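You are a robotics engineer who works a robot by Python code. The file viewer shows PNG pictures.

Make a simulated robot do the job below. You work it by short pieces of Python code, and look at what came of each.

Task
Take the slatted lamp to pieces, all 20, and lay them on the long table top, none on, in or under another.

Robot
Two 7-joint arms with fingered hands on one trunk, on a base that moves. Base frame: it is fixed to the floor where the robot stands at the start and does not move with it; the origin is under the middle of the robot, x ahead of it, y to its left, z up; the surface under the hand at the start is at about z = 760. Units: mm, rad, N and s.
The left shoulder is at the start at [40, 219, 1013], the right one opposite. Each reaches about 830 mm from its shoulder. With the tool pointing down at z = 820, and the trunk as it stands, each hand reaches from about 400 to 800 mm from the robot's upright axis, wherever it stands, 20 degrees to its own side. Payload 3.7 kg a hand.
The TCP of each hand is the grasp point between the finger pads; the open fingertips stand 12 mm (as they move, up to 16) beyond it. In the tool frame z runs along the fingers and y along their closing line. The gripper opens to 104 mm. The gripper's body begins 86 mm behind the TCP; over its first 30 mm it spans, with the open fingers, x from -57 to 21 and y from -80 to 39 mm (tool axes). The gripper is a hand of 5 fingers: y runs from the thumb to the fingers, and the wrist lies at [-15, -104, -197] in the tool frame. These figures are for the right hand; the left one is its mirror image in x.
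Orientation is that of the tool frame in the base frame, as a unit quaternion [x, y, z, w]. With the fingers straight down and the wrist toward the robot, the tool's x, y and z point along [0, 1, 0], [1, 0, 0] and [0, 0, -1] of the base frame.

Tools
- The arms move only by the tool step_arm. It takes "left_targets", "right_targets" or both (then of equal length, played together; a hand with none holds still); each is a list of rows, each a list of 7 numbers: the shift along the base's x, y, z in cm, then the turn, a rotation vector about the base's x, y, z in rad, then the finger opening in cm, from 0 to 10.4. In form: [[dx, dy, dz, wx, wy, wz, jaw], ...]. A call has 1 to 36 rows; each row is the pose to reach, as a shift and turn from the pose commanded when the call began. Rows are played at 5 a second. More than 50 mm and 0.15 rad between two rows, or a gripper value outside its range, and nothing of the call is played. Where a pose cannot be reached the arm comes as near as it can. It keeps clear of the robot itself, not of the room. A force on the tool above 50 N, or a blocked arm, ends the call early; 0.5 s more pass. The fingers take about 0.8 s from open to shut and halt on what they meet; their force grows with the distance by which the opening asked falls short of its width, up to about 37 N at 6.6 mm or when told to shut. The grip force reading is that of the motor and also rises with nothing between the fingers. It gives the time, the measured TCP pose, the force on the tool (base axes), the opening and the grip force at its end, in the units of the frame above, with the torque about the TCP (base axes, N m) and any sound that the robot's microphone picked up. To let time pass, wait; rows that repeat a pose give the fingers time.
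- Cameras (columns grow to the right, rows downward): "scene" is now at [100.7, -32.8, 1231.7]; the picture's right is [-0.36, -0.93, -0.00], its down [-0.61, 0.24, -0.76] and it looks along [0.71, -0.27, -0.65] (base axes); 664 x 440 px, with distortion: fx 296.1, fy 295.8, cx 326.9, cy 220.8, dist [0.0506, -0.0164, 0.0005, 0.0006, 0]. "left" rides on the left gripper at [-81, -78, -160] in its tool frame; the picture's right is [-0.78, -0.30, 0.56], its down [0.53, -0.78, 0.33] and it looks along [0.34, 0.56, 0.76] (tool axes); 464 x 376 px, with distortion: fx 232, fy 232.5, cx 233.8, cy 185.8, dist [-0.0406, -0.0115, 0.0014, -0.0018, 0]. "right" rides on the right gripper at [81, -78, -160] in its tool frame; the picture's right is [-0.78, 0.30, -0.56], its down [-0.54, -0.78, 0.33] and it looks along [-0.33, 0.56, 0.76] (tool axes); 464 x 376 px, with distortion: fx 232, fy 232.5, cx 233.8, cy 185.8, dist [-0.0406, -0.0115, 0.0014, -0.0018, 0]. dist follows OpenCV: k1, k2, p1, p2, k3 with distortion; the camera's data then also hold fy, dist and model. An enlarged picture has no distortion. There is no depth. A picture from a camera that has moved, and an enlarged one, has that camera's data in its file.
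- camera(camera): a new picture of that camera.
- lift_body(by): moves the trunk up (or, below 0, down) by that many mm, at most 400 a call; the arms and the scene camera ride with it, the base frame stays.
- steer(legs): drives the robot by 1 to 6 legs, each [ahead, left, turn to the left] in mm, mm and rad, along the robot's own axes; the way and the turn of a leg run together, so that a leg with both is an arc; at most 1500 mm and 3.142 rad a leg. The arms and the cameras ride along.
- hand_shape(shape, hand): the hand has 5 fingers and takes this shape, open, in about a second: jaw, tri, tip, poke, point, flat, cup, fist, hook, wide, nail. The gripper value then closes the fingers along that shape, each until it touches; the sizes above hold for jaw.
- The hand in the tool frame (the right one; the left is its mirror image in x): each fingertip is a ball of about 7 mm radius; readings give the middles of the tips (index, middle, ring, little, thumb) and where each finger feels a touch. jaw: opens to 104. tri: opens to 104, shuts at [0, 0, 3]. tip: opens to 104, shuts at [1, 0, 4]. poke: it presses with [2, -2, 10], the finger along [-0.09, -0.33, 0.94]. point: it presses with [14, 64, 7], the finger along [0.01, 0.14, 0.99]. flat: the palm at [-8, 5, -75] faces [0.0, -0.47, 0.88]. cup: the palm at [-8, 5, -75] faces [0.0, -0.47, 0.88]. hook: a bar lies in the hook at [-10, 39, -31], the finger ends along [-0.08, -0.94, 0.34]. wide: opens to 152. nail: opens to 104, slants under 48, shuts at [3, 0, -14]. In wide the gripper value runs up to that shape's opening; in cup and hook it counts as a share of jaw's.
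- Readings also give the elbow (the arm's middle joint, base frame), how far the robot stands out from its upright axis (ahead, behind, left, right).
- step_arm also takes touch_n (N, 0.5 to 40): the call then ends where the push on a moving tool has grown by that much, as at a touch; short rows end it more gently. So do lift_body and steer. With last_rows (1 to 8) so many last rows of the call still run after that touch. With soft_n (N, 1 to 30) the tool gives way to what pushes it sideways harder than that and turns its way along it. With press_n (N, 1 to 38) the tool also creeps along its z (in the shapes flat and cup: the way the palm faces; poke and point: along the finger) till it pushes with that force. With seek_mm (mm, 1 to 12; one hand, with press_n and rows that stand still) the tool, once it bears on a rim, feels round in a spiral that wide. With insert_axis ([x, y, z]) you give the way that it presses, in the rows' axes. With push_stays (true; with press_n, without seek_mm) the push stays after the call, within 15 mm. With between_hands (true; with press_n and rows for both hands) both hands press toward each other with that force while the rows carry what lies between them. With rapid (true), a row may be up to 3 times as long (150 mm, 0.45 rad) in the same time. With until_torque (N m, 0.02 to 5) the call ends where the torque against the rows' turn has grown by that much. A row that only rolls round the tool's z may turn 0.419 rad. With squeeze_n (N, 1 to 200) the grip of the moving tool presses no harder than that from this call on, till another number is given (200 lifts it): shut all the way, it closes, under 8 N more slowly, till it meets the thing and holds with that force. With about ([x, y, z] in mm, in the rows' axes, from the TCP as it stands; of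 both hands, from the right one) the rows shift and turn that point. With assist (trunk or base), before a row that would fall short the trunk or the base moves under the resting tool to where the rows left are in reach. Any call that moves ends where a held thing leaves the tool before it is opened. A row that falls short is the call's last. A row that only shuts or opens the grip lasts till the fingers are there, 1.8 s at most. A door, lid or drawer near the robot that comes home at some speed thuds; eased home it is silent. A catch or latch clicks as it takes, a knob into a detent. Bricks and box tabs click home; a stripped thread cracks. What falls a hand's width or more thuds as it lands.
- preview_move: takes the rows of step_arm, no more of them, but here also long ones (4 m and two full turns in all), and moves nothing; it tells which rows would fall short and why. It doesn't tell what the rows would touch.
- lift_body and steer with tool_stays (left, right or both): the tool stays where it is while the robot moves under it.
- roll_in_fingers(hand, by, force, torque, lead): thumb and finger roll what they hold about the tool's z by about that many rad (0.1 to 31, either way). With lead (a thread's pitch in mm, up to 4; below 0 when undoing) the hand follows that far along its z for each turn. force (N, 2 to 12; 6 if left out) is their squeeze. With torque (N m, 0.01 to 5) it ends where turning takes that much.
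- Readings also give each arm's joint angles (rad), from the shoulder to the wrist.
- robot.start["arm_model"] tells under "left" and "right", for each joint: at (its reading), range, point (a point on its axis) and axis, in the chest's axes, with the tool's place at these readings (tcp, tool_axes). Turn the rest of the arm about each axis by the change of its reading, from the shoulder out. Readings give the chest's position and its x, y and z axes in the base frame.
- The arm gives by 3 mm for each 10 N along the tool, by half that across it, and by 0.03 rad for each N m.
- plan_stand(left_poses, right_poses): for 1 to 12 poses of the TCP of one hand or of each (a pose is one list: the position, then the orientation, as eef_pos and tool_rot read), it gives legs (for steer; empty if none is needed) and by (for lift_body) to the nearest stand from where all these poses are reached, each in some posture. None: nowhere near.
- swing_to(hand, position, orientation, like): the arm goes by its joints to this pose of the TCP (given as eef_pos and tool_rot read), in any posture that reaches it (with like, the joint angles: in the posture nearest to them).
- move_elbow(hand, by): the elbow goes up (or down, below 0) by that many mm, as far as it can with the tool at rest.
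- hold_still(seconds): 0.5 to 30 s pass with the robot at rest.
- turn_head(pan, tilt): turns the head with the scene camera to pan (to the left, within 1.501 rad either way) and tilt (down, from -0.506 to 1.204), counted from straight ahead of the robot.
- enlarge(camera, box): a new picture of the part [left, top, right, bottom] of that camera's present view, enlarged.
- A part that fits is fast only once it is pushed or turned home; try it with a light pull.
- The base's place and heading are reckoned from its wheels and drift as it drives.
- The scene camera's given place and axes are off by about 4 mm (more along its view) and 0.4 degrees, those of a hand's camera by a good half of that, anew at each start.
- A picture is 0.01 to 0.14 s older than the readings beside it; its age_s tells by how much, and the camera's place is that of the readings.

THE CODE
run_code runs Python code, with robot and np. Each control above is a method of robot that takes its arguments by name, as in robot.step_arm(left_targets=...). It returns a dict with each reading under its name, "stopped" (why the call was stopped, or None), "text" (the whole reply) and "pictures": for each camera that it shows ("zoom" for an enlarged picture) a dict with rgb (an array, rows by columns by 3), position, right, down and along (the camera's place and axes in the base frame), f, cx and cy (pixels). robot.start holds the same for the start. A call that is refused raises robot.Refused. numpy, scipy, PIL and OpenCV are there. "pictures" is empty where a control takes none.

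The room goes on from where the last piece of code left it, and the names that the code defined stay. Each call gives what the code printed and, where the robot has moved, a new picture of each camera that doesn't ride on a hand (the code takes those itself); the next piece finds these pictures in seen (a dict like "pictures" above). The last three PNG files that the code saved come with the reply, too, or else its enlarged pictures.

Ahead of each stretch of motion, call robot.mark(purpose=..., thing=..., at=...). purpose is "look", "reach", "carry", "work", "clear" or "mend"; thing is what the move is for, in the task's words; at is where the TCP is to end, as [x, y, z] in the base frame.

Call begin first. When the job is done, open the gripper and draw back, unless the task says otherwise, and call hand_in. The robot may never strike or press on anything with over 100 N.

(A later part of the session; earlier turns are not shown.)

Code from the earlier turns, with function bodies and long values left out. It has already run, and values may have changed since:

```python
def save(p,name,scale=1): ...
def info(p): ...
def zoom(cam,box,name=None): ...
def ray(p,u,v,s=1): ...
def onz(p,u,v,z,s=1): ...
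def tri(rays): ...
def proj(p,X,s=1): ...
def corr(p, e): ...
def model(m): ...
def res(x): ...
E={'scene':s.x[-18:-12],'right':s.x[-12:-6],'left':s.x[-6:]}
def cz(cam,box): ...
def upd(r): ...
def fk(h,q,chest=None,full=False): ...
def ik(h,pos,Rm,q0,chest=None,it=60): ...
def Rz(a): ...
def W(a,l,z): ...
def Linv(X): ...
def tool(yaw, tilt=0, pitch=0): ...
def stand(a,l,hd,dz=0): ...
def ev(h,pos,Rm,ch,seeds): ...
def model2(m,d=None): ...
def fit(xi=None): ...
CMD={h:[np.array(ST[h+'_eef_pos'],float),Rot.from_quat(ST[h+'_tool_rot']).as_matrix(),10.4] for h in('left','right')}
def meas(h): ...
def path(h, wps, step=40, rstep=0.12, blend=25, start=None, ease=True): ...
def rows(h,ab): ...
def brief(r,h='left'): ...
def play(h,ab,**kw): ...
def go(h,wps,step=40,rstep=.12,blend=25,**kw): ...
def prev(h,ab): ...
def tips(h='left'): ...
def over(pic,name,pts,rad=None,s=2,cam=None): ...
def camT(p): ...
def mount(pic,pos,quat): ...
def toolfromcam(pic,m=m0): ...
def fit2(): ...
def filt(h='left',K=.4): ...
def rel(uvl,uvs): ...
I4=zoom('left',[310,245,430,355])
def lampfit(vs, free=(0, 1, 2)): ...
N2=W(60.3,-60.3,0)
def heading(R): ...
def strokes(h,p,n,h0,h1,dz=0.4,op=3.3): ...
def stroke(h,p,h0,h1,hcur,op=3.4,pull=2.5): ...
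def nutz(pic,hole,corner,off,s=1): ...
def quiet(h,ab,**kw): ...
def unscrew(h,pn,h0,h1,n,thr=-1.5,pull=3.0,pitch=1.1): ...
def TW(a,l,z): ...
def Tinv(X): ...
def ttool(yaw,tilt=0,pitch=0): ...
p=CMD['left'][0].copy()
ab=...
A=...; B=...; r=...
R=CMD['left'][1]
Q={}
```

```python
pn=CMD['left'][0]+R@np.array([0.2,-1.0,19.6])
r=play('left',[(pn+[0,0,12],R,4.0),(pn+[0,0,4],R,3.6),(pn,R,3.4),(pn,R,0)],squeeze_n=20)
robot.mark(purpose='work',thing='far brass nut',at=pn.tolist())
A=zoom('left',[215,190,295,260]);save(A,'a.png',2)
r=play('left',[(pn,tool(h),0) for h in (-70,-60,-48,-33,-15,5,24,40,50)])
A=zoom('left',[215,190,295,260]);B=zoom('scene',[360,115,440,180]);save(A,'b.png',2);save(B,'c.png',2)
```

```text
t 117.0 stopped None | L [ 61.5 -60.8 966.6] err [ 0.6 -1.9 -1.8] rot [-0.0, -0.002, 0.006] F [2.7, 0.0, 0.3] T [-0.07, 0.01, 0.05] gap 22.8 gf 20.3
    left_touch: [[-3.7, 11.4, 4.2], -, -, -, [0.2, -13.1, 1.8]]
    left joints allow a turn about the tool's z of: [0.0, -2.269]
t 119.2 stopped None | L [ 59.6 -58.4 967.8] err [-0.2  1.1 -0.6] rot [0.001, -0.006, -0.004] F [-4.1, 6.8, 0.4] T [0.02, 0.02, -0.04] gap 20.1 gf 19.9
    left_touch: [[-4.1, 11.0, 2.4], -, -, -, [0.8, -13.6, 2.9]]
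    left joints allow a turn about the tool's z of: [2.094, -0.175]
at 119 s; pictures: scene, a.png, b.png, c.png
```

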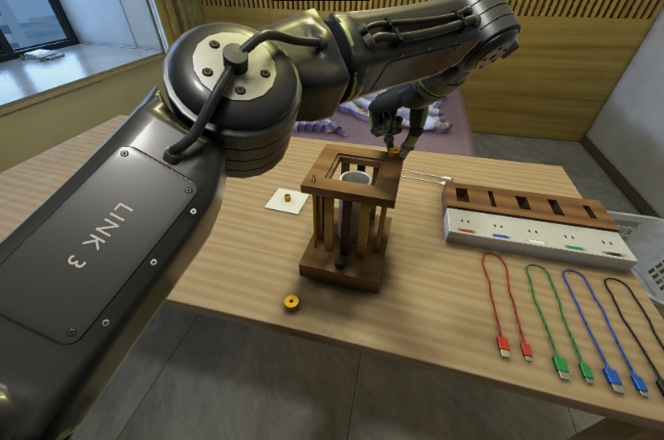

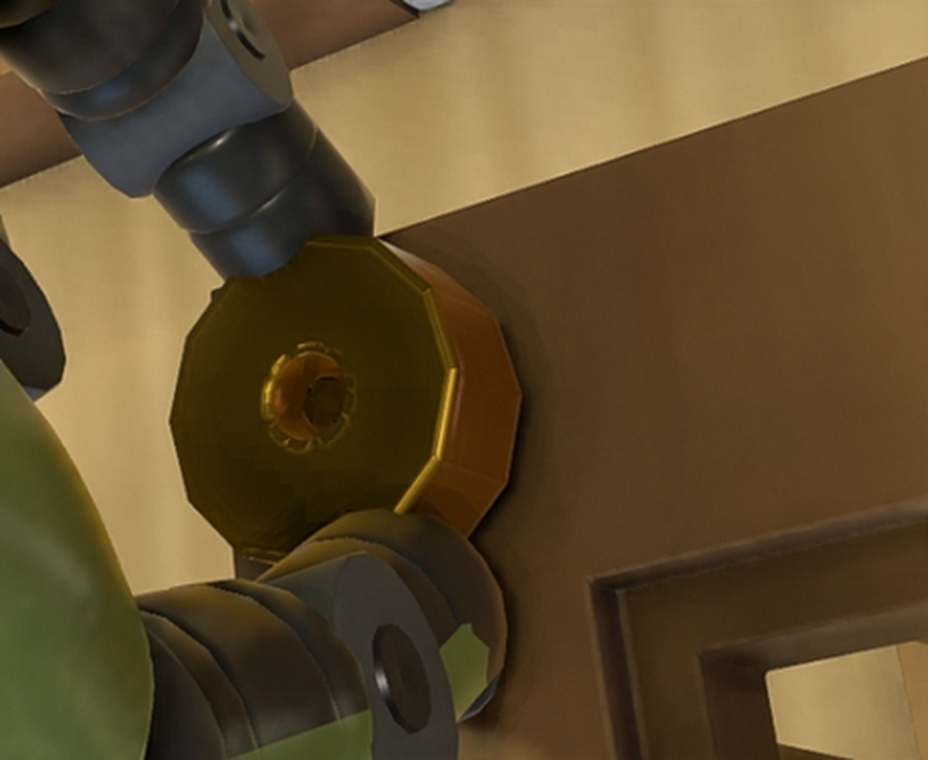

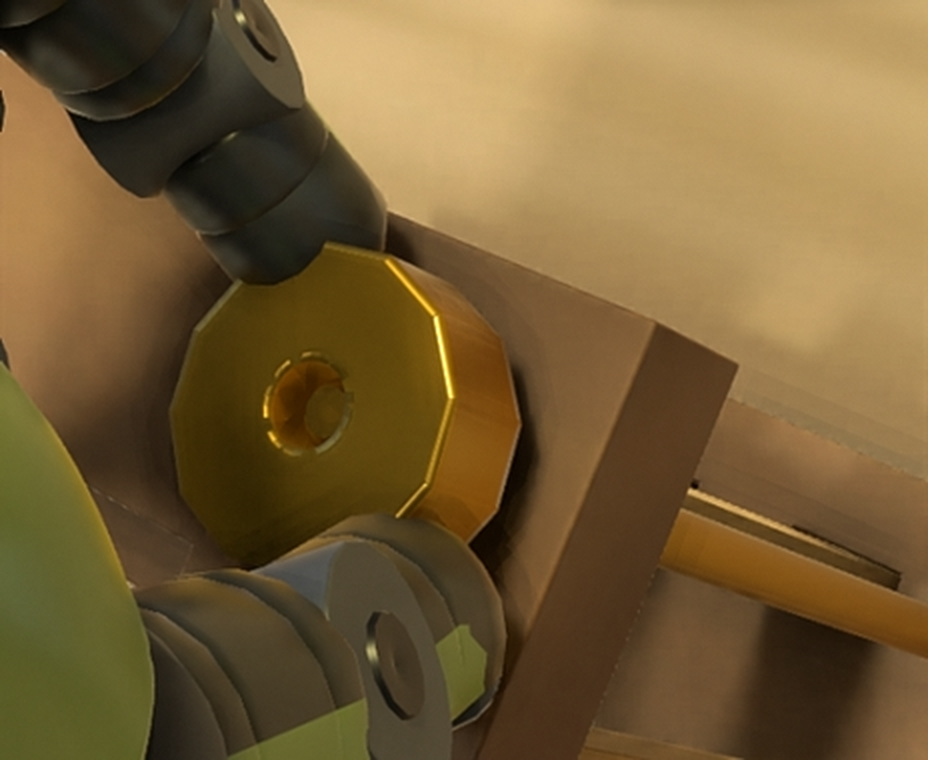

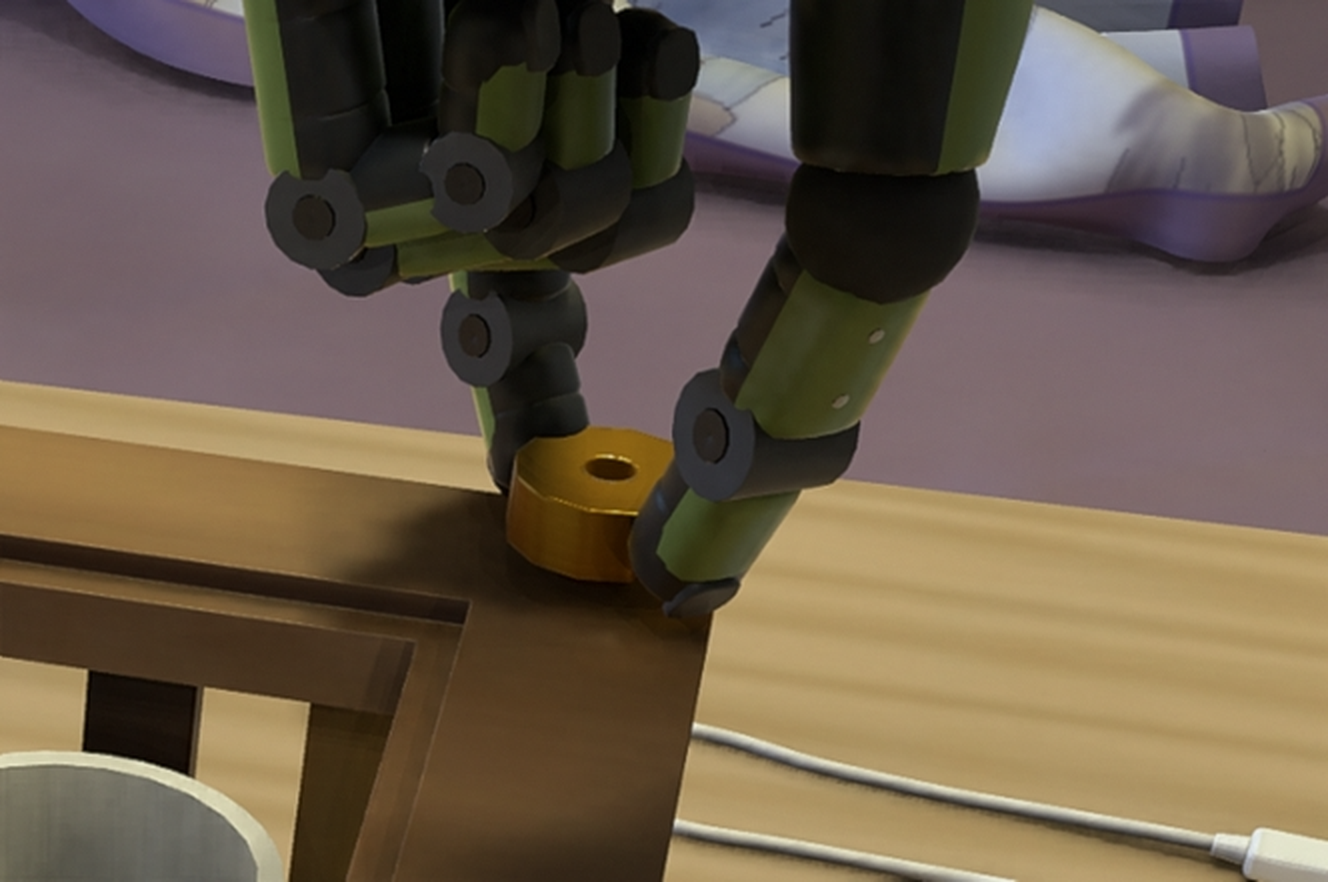

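```python
pn=pn+np.array([-.2,.5,0]);
prof=np.cumsum([.27,.405,.41,.41,.405,.27]);prof/=prof[-1]
for k in range(4):
    ab=strokes('left',pn,2,-74,50,dz=.38,op=3.4);pn=ab[-1][0].copy()
    r=quiet('left',ab,squeeze_n=11)
    print(r['t'],pn[2],meas('left')[0]-pn,r['left_contact_force'],r['left_wrist_torque'],r['left_finger_gap'],r.get('left_touch'))
    if r['stopped'] or r['left_finger_gap']<14: break
A=zoom('left',[215,190,295,260]);B=zoom('scene',[360,115,440,180]);save(A,'b.png',2);save(B,'c.png',2)
```

```text
129.9 969.16 [ 0.7 -0.8 -1.3] [-0.6, 2.8, 0.3] [0.04, 0.01, -0.05] 21.2 [[-0.4, 12.0, 4.1], None, None, None, [1.9, -13.8, 2.4]]
139.7 969.92 [ 0.3 -1.2 -1.4] [-1.3, 2.2, -0.3] [0.03, -0.03, -0.02] 20.4 [[-1.3, 11.7, 3.7], None, None, None, [2.3, -13.4, 3.3]]
149.8 970.68 [-0.5 -1.8 -1.2] [-3.6, 3.5, 0.8] [0.02, 0.0, -0.02] 21.5 [[-0.5, 11.0, 3.6], None, None, None, [3.1, -13.2, 3.4]]
160.5 971.4399999999999 [-0.9 -1.4 -1.5] [-2.7, 2.1, -0.5] [0.01, -0.01, -0.05] 22.3 [[-1.4, 11.8, 2.6], None, None, None, [2.1, -13.2, 1.6]]
at 160 s; pictures: scene, b.png, c.png
```

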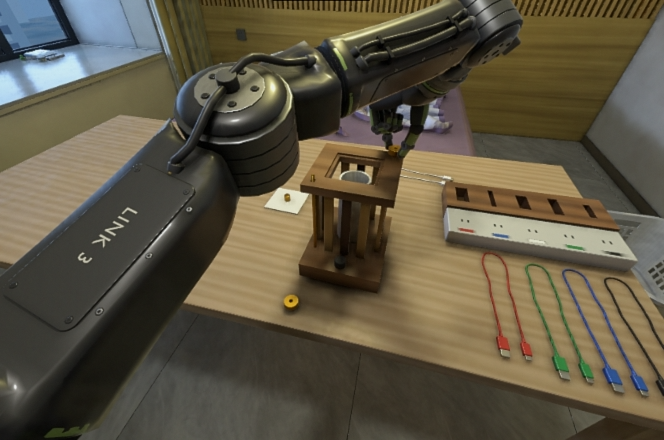

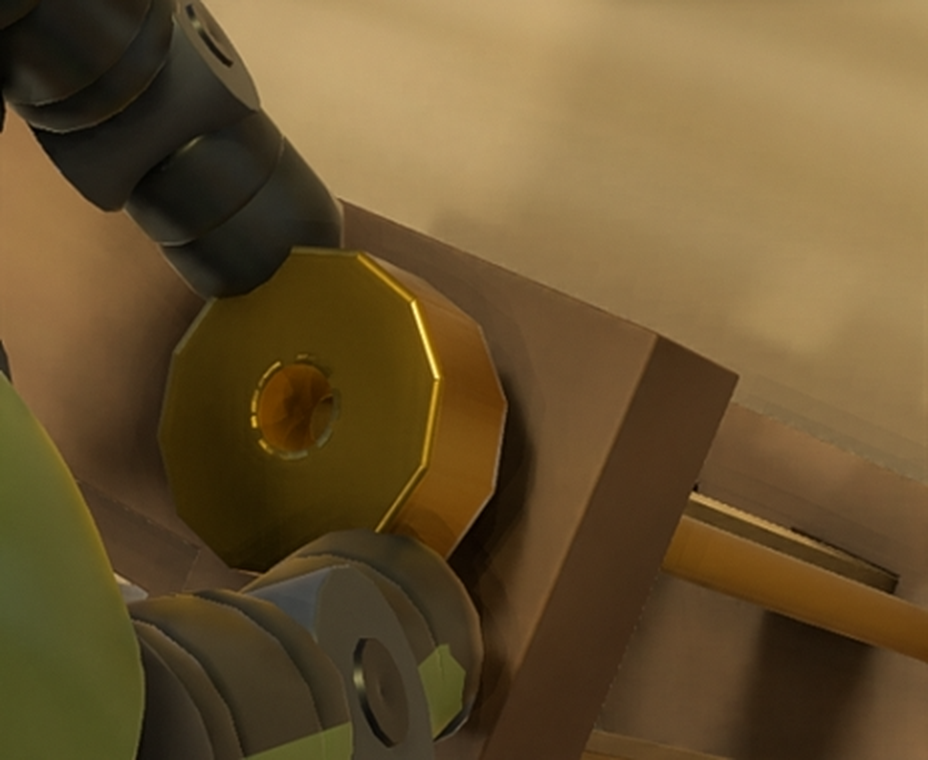

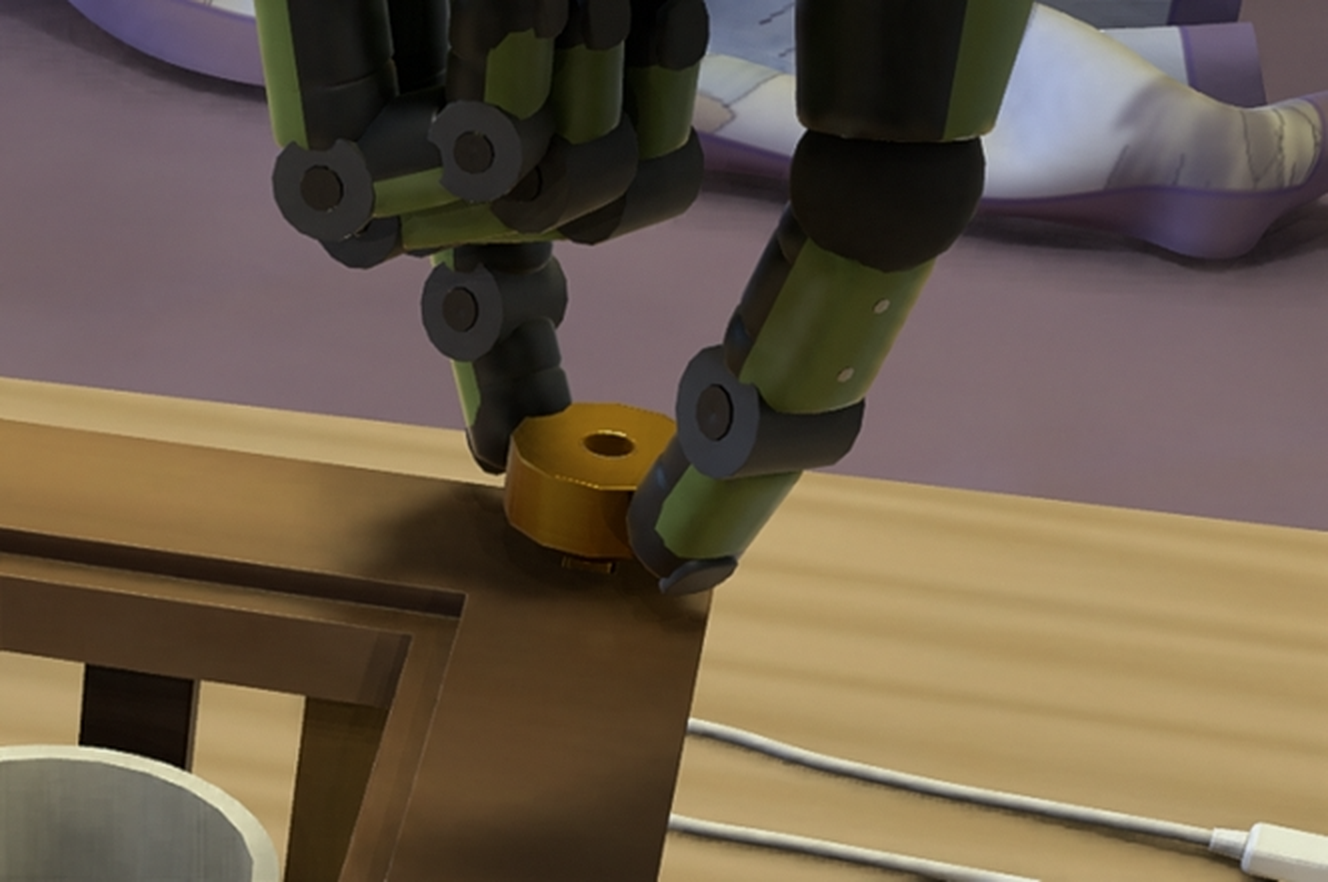

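```python
r=unscrew('left',pn,-74,50,5,pitch=1.0)
A=zoom('left',[215,190,295,260]);B=zoom('scene',[360,115,440,180]);save(A,'b.png',2);save(B,'c.png',2)
```

```text
0 166.3 z 971.8 err [ 1.  -1.4 -3. ] F [-4.1, 2.2, -4.6] Tz -0.03 gap 20.6 [[0.2, 11.3, 3.7], None, None, None, [1.8, -12.9, 3.2]] []
1 172.1 z 972.1 err [ 1.  -1.3 -3. ] F [-4.0, 5.0, -4.5] Tz -0.04 gap 19.5 [[-0.6, 11.9, 4.3], None, None, None, [2.6, -14.6, 2.9]] []
2 178.6 z 972.5 err [ 0.6  0.3 -2.8] F [-2.8, 1.7, -5.6] Tz -0.02 gap 18.5 [[-0.1, 11.0, 3.8], None, None, None, [2.0, -12.8, 2.7]] []
3 184.7 z 972.8 err [-1.1 -1.6 -1.5] F [-0.1, -0.7, -0.5] Tz 0.0 gap 18.5 [[0.1, 12.0, 4.3], None, None, None, [-0.5, -12.6, 3.0]] []
at 185 s; pictures: scene, b.png, c.png
```

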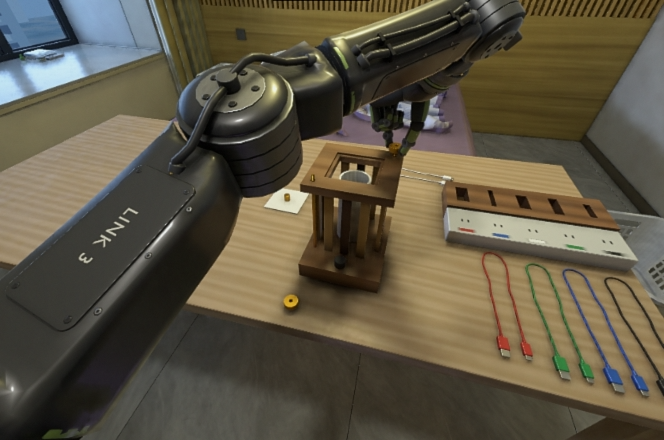

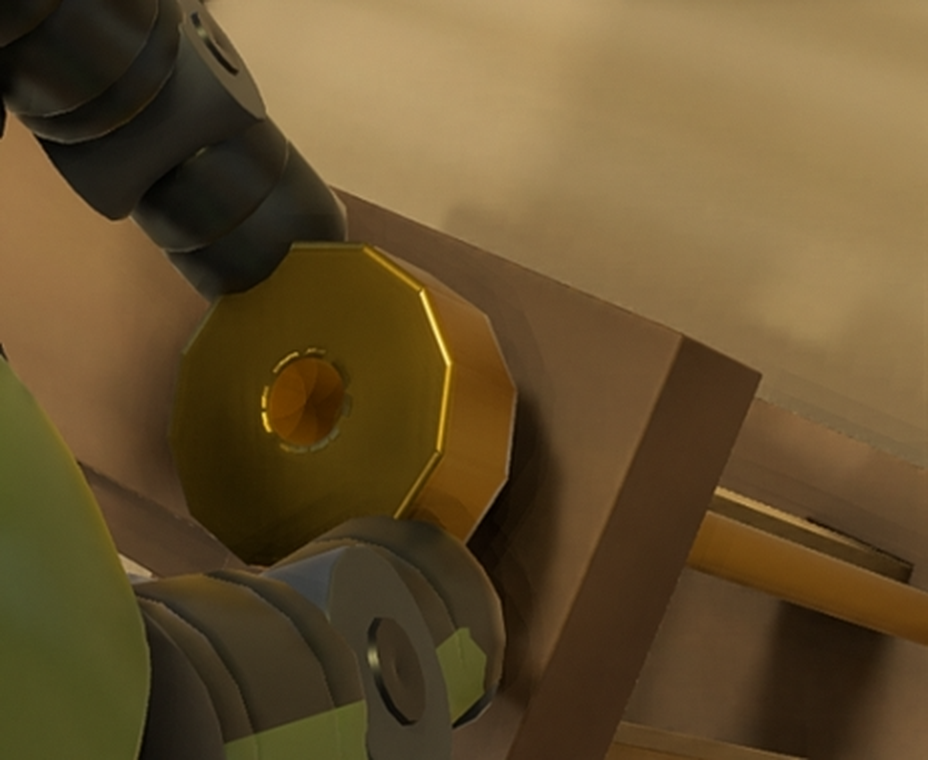

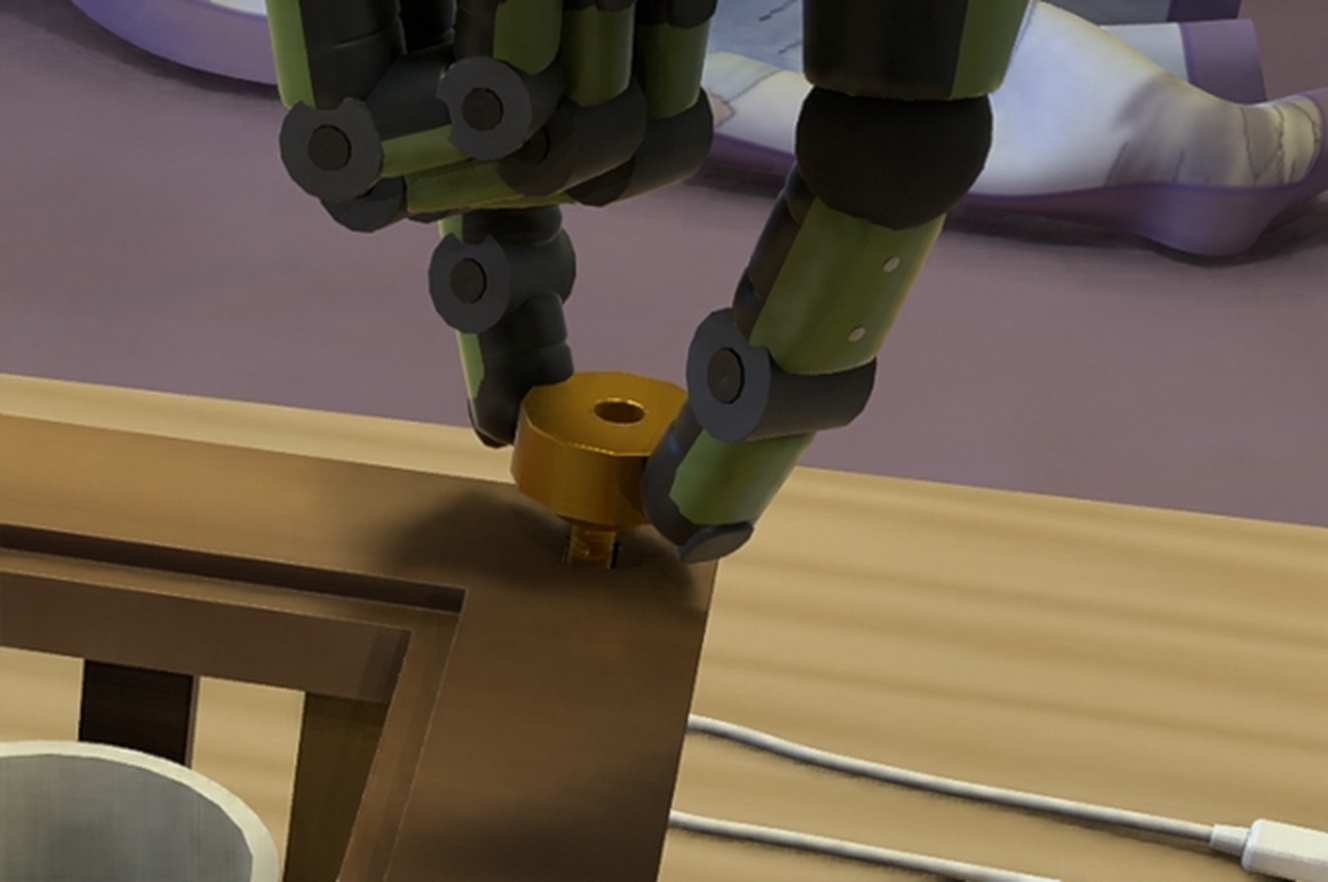

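```python
robot.mark(purpose='carry',thing='far brass nut',at=TW(-175,12,775).tolist())
p=CMD['left'][0].copy();R=CMD['left'][1]
ab=[(p+[0,0,5],R,0),(p+[0,0,16],R,0)]
ab+=path('left',[(W(30,-45,1015),tool(30),0),(TW(-130,0,1015),ttool(-20),0),(TW(-195,15,950),ttool(-50),0),(TW(-185,13,830),ttool(-60),0),(TW(-175,12,784),ttool(-60),0)],start=list(ab[-1]),step=44,rstep=.14,blend=30)
print(len(ab));r=prev('left',ab)
if 'every row' in r['text']:
    r=play('left',ab)
    r=go('left',[(TW(-175,12,770),None,0)],step=6,touch_n=3)
    save(zoom('scene',[280,135,440,300]),'a.png',2);save(zoom('left',[205,180,305,270]),'b.png',2)
```

```text
20
every row is in reach
left fingertips at the last pose, as now bent (base frame): [[379.0, -233.0, 779.0], [386.0, -213.0, 842.0], [401.0, -209.0, 848.0], [413.0, -206.0, 853.0], [375.0, -199.0, 780.0]]
t 189.6 stopped None | L [-176.4    4.5  784. ] err [-0.1  0.6  0. ] rot [0.002, -0.004, -0.001] F [0.3, 0.3, -0.9] T [0.0, -0.01, 0.02] gap 18.5 gf 10.7
    left_touch: [[-0.2, 11.1, 3.4], -, -, -, [-0.3, -11.4, 3.3]]
    left joints allow a turn about the tool's z of: [3.316, -2.443]
t 191.0 stopped stopped in row 4 (left hand): the force on the tool changed by as much as was asked; the commanded pose now lies on the row's line, as far along as the tool got | L [-176.7    3.5  773. ] err [0. 0. 0.] rot [0.002, -0.004, -0.001] F [0.4, 0.4, 1.0] T [-0.02, 0.02, -0.04] gap 18.6 gf 11.2
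    left_touch: [[0.1, 12.1, 4.2], -, -, -, [0.0, -12.4, 3.4]]
    left joints allow a turn about the tool's z of: [3.316, -2.443]
    stopped in row 4 (left hand): the force on the tool changed by as much as was asked; the commanded pose now lies on the row's line, as far along as the tool got
at 191 s; pictures: scene, a.png, b.png
```

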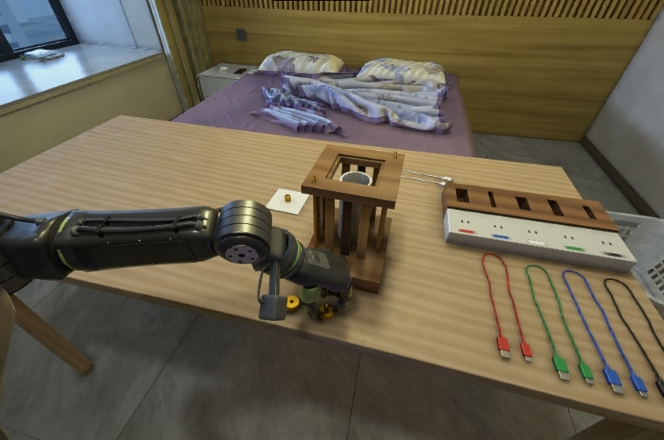

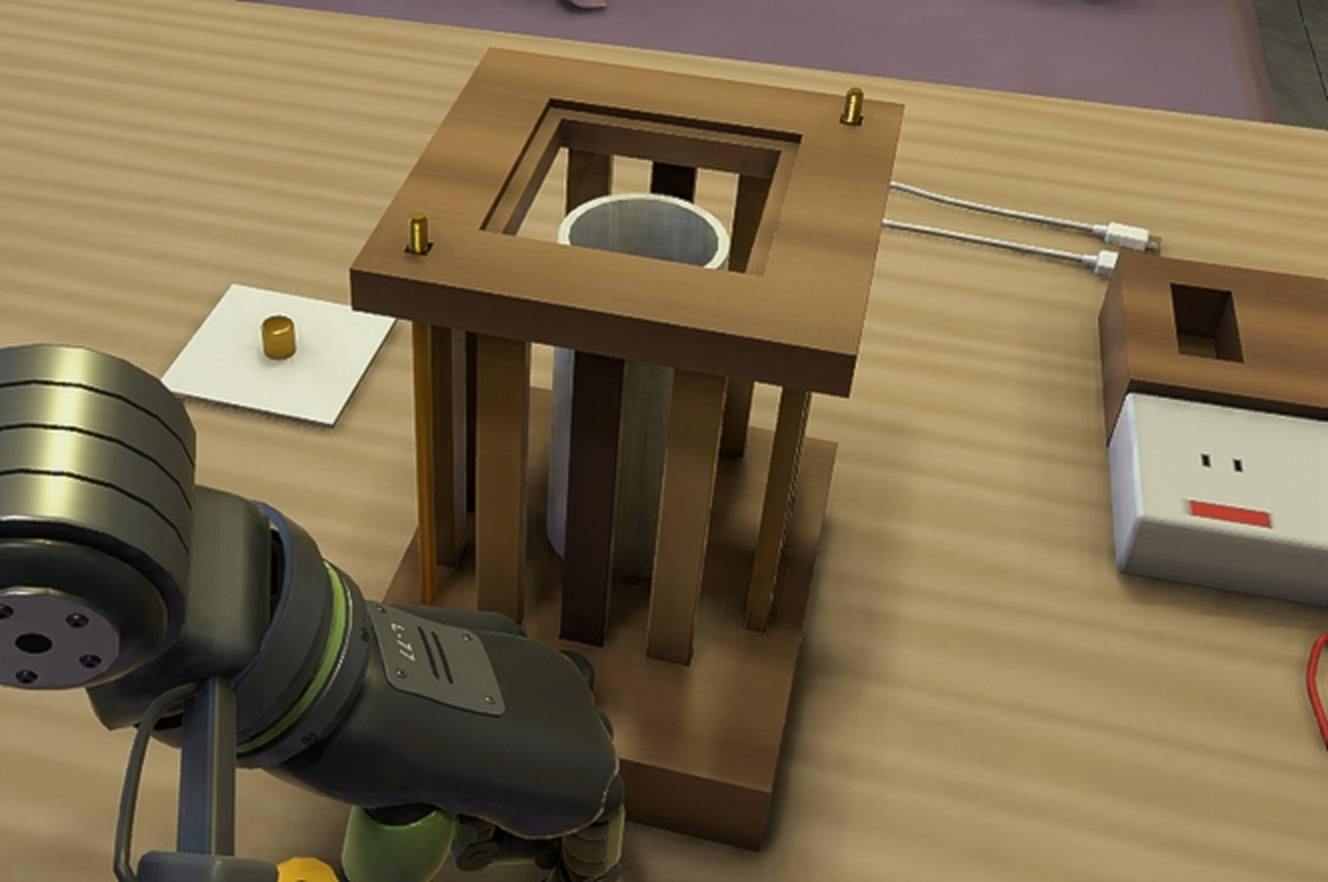

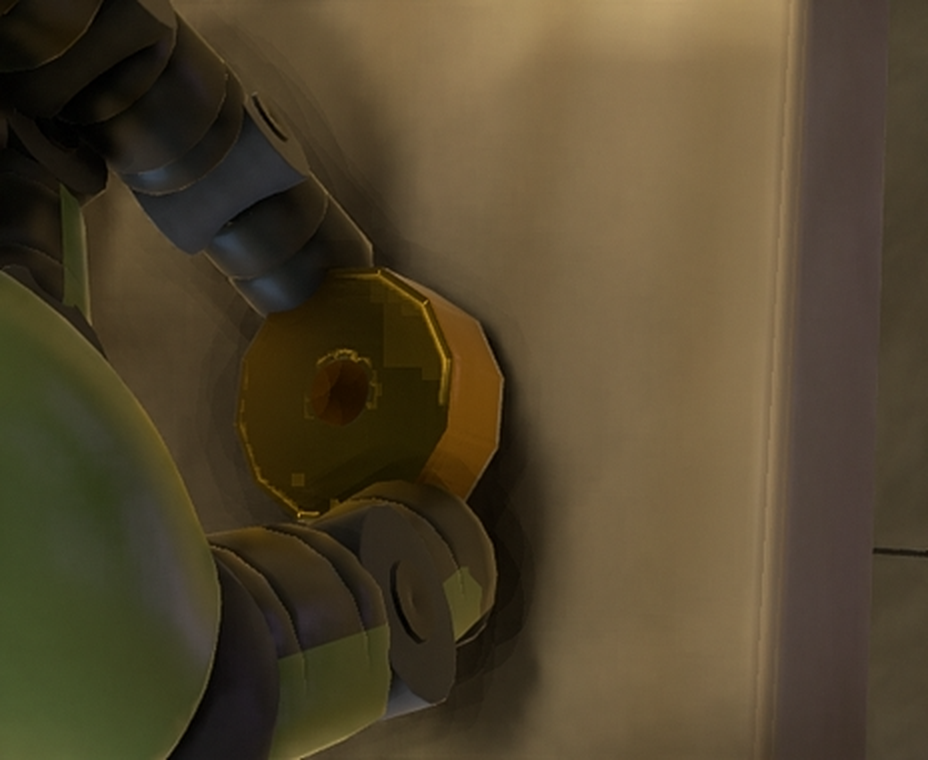

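```python
Z5=zoom('scene',[280,135,440,300]);Z5c=corr(Z5,E['scene'])
def axisz(c,uv,ax,s=2):
    o,d=ray(c,*uv,s);t=np.dot(ax[:2]-o[:2],d[:2])/np.dot(d[:2],d[:2]);return o+t*d
print('tube',Linv(axisz(Z5c,(644,238),W(0,0,0))),np.linalg.norm(onz(Z5c,558,234,930,2)-onz(Z5c,730,243,930,2)))
for n,uv,z in [('NL',(351,269),954),('NR',(856,355),954),('FL',(490,48),954),('FR',(904,105),954),('baseNR',(772,793),794.5),('baseFR',(837,442),794.5),('rod1',(418,215),964.5),('rod2',(854,90),964.5)]:
    print(n,Linv(onz(Z5c,*uv,z,2)))
print('frame bottom',Linv(axisz(Z5c,(849,397),onz(Z5c,856,355,954,2))))
print(Linv(axisz(corr(I4,E['left']),(425,366),W(0,0,0))))
```

```text
tube [  0.2  -1.  931.7] 58.728544059210485
NL [-76.2  76.  954. ]
NR [-76.8 -77.3 954. ]
FL [ 77.6  75.7 954. ]
FR [ 76.8 -78.  954. ]
baseNR [-110.9  -77.5  794.5]
baseFR [ 79.1 -77.3 794.5]
rod1 [-57.1  60.4 964.5]
rod2 [ 62.4 -60.2 964.5]
frame bottom [-76.8 -77.6 938.7]
[  1.3  -2.8 926.7]
at 191 s; pictures: 152_zoom.png
```

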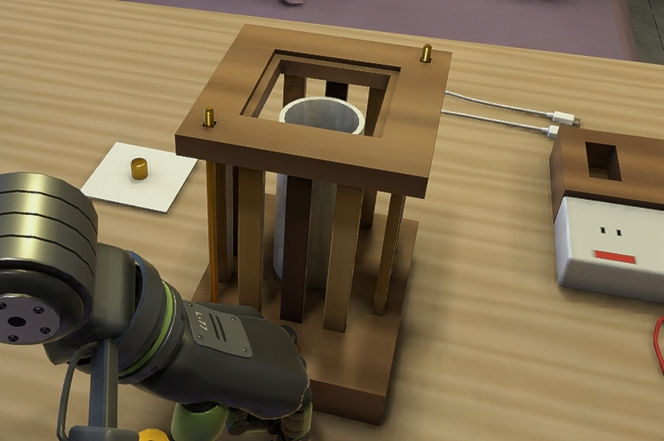

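```python
robot.mark(purpose='clear',thing='far brass nut',at=TW(-185,12,810).tolist())
p=CMD['left'][0].copy();R=CMD['left'][1]
r=play('left',[(p+[0,0,1],R,3.3),(p+[0,0,9],R,3.8),(TW(-180,12,810),R,4.2)])
robot.mark(purpose='reach',thing='top frame of the lamp',at=W(-58.5,-1,950.5).tolist())
r=go('left',[(TW(-190,12,900),ttool(-50),6),(TW(-165,8,1000),ttool(-28),8),(W(-70,-1,1010),tool(-4),10.4)],step=44,blend=30)
r=upd(robot.hand_shape(shape='tri',hand='left'));CMD['left'][2]=10.4;filt()
r=go('left',[(W(-58.5,-1,995),tool(0),6.5),(W(-58.5,-1,978),tool(0),5.6)],step=14);print(r['left_fingertips'],r['left_joint angles'])
A=zoom('left',[170,130,330,300]);B=zoom('scene',[295,125,405,215]);save(A,'a.png',2);save(B,'b.png',2)
```

```text
t 192.1 stopped None | L [-180.6    3.9  810.2] err [ 0.4 -0.1  0.2] rot [0.002, -0.004, 0.001] F [-0.1, 0.2, 0.1] T [-0.01, 0.02, -0.03] gap 36.6 gf 0.0
    left joints allow a turn about the tool's z of: [3.316, -2.443]
t 194.7 stopped None | L [ -68.1   -2.3 1010.9] err [ 1.2 -2.   0.9] rot [0.002, 0.001, 0.002] F [-0.6, -0.4, 0.5] T [0.01, -0.01, -0.01] gap 91.8 gf 0.1
    left joints allow a turn about the tool's z of: [2.269, -1.92]
t 197.0 stopped None | L [-59.    0.6 978.7] err [0.1 1.6 0.7] rot [0.008, 0.003, 0.002] F [-0.2, 0.6, -0.3] T [-0.05, 0.0, 0.04] gap 54.0 gf 0.1
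    left joints allow a turn about the tool's z of: [2.443, -2.094]
[[-8.4, 34.7, 3.6], [9.0, 34.7, 4.0], [25.4, -6.6, -56.4], [36.2, -10.0, -61.6], [0.6, -33.3, 3.4]] [1.869, 0.559, -1.417, 1.78, 1.286, -1.587, 1.173]
at 197 s; pictures: scene, a.png, b.png
```

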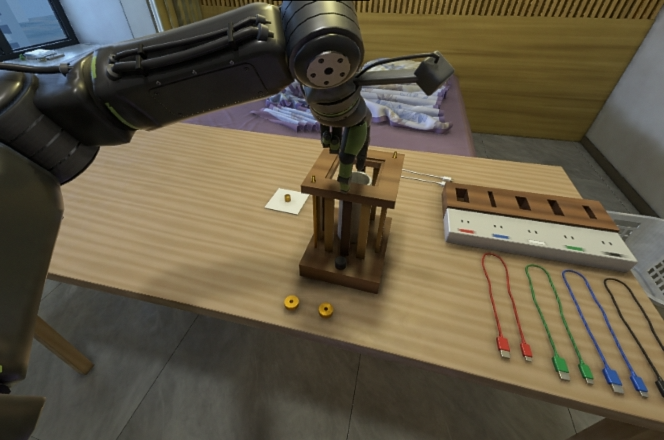

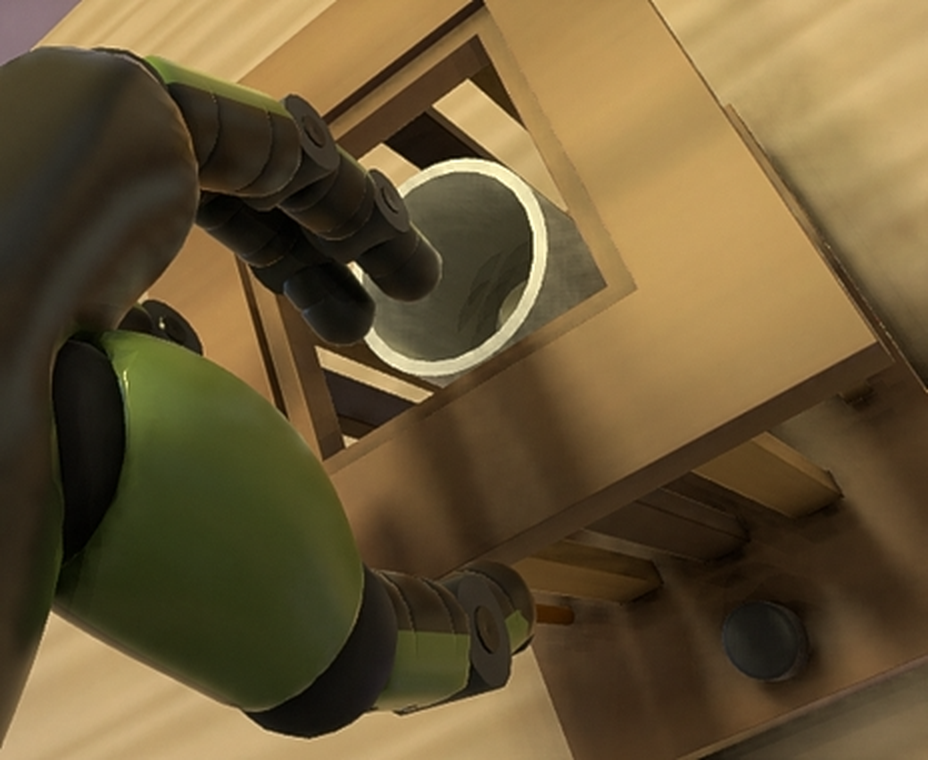

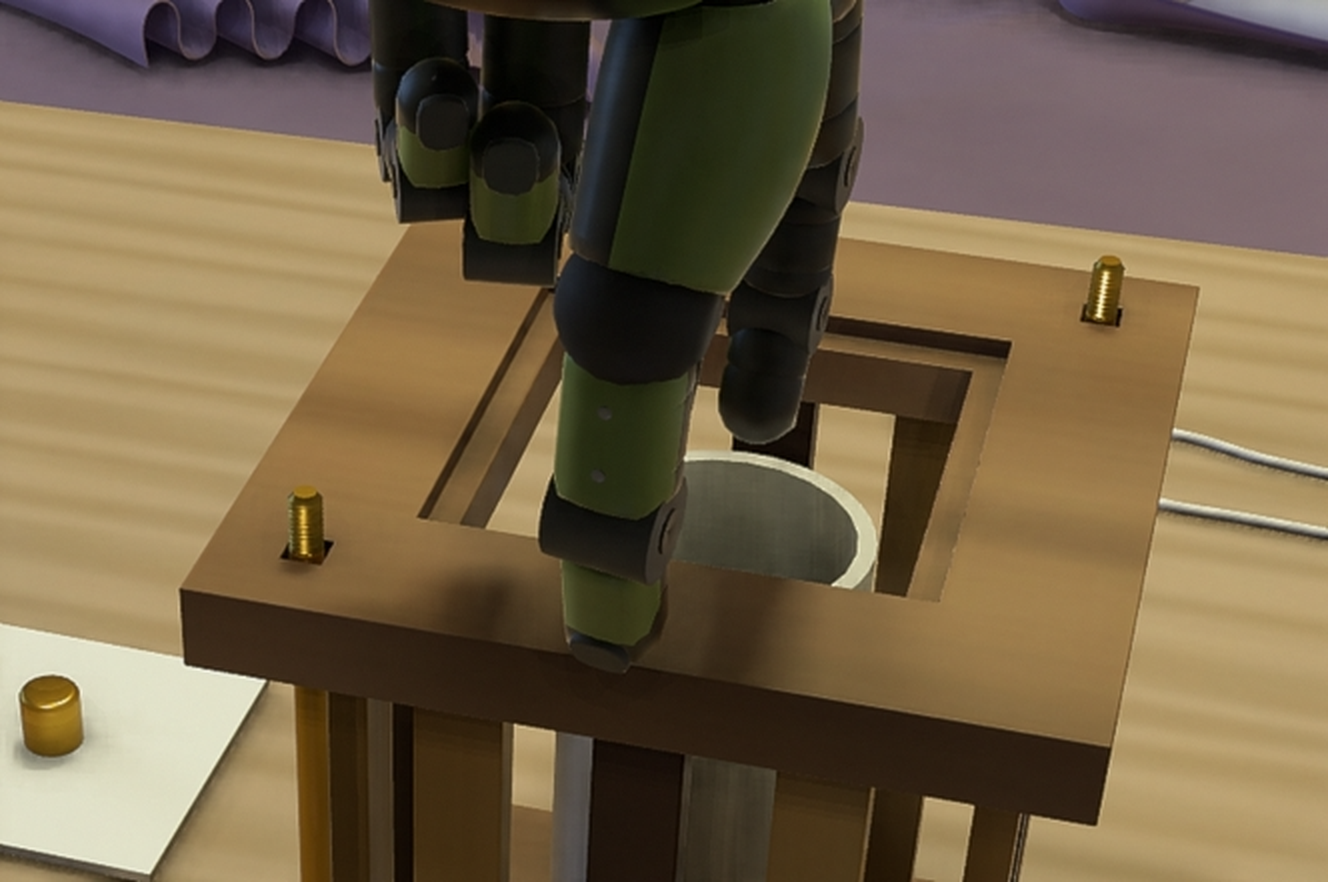

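```python
Ac,Bc=corr(A,E['left']),corr(B,E['scene']);R=CMD['left'][1]
for n,a,b in [('idx',(406,266),(758,404)),('thumb',(490,603),(617,615)),('NR',(878,343),(1111,746)),('recNR',(637,289),(938,602)),('recFR',(483,0),(1012,341)),('inFR',(478,35),(971,372))]:
    X,e=rel(a,b);Q[n]=X;print(n,Linv(X),R.T@(X-CMD['left'][0]),np.array(e))
print('inNR',Linv(onz(Ac,607,287,950.5,2)))
```

```text
idx [-21.   -8.9 972.4] [-7.9 37.5  5.6] [0.5 0.5]
thumb [-89.9  -0.6 972.9] [  0.4 -31.4   5.1] [0.4 0.4]
NR [-76.  -77.1 953.6] [-76.1 -17.5  24.4] [0.5 0.5]
recNR [-43.8 -45.3 953.5] [-44.3  14.7  24.5] [0.4 0.4]
recFR [ 41.8 -46.1 956.3] [-45.1 100.3  21.7] [0.3 0.3]
inFR [ 39.6 -39.5 949.8] [-38.5  98.1  28.2] [0.3 0.3]
inNR [-38.3 -39.  950.5]
at 197 s; pictures: none, as the robot has not moved
```

```python
p=CMD['left'][0]+np.array([0,0,-26.8])
r=play('left',[(p+[0,0,17],R,5.5),(p+[0,0,6],R,5.2),(p,R,5.0),(p,R,0)],squeeze_n=28)
robot.mark(purpose='carry',thing='top frame of the lamp',at=TW(95,340,775).tolist())
r=play('left',[(p+[0,0,z],R,0) for z in (3,6,10)],touch_n=9)
save(zoom('scene',[280,135,440,300]),'a.png',2);save(zoom('left',[170,130,330,300]),'b.png',2)
```

```text
t 199.1 stopped None | L [-57.9  -1.3 951. ] err [ 0.4 -0.6 -0.2] rot [0.008, 0.003, 0.002] F [0.0, -0.4, 0.2] T [-0.02, -0.02, -0.01] gap 34.0 gf 28.0
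    left_touch: [[-8.6, 17.1, 4.2], [8.7, 17.5, 3.8], -, -, [0.1, -20.1, 2.2]]
    left joints allow a turn about the tool's z of: [2.443, -2.094]
t 200.2 stopped None | L [-57.9  -1.  960.1] err [ 0.5 -0.3 -1.1] rot [0.008, 0.005, -0.001] F [1.5, -0.8, -1.8] T [0.01, 0.11, -0.02] gap 29.5 gf 28.4
    left_touch: [[-8.7, 19.5, 4.1], [8.9, 18.8, 4.4], -, -, [-0.3, -18.7, 3.1]]
    left joints allow a turn about the tool's z of: [2.443, -2.094]
at 200 s; pictures: scene, a.png, b.png
```

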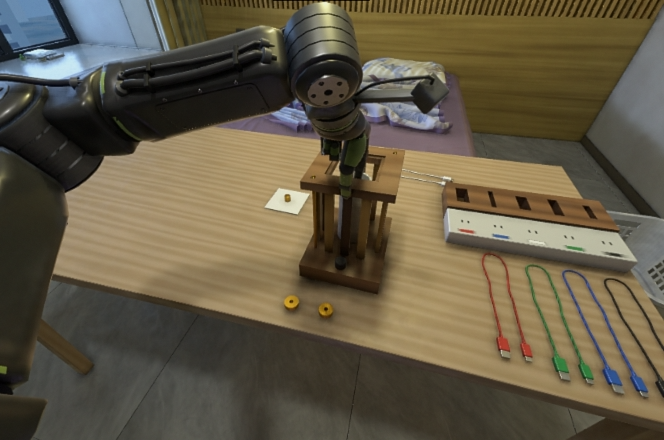

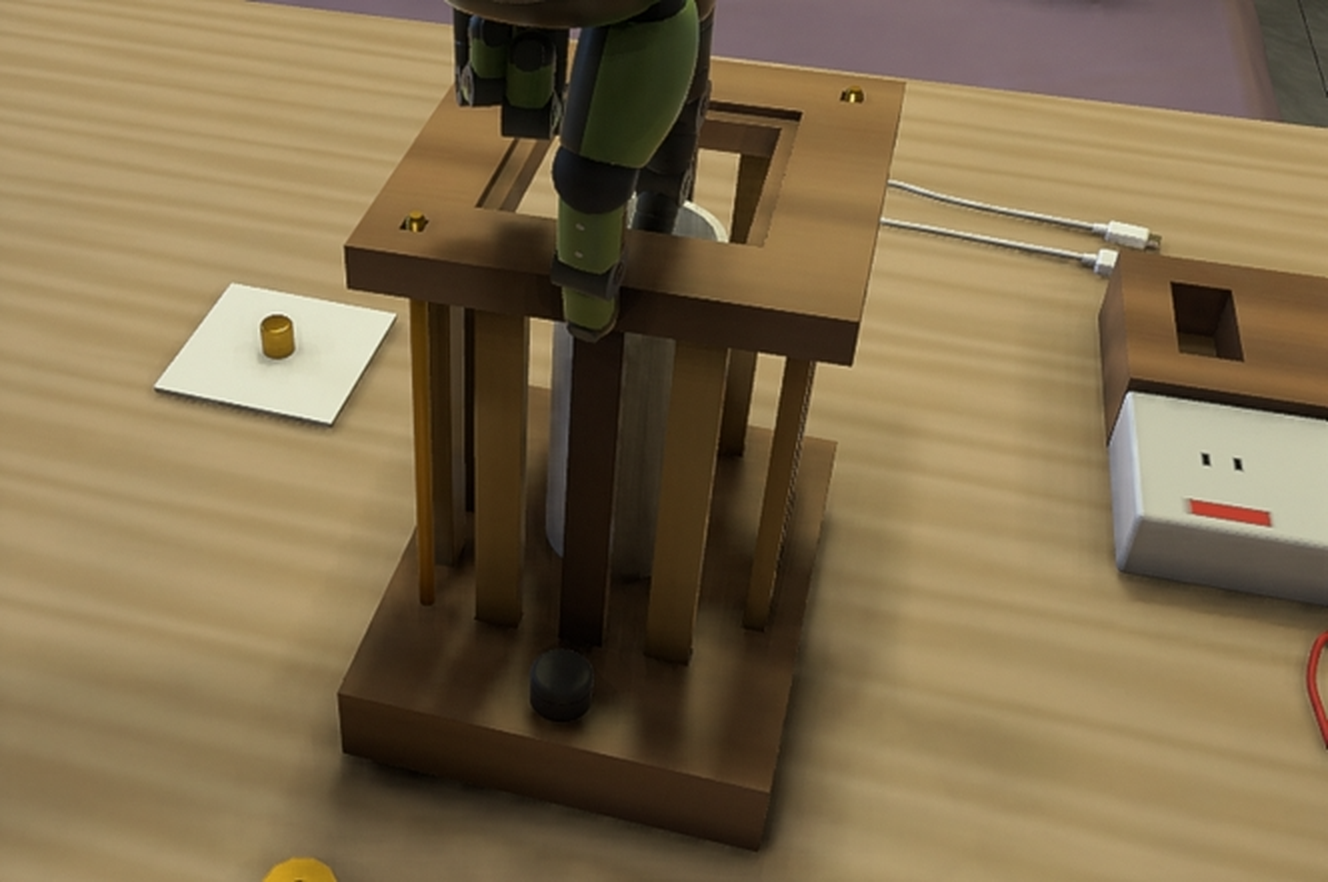

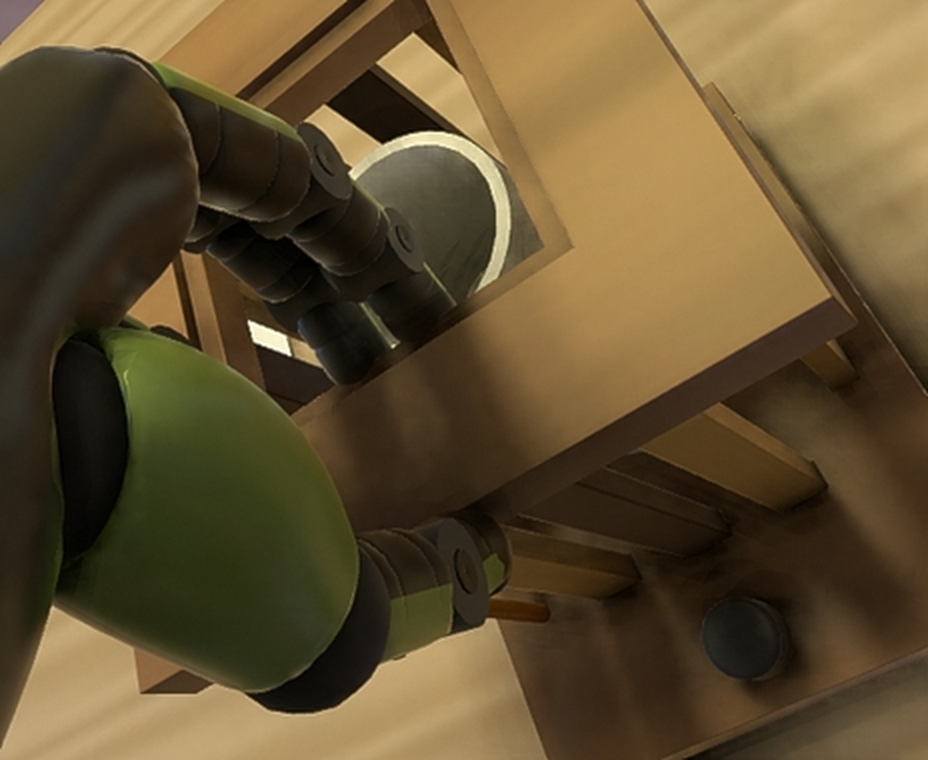

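```python
r=play('left',[(p+[0,0,z],R,0) for z in (15,22,30,40,52)],touch_n=6)
save(zoom('scene',[280,115,440,300]),'a.png',2);save(zoom('left',[170,130,330,300]),'b.png',2)
```

```text
t 202.5 stopped None | L [ -57.8   -1.  1002.2] err [ 0.6 -0.3 -1. ] rot [-0.001, 0.002, 0.0] F [1.0, 0.1, -1.7] T [0.02, 0.08, 0.01] gap 29.5 gf 28.3
    left_touch: [[-9.2, 19.4, 3.9], [9.3, 18.5, 4.2], -, -, [0.4, -18.5, 3.0]]
    left joints allow a turn about the tool's z of: [2.269, -1.92]
at 202 s; pictures: scene, a.png, b.png
```

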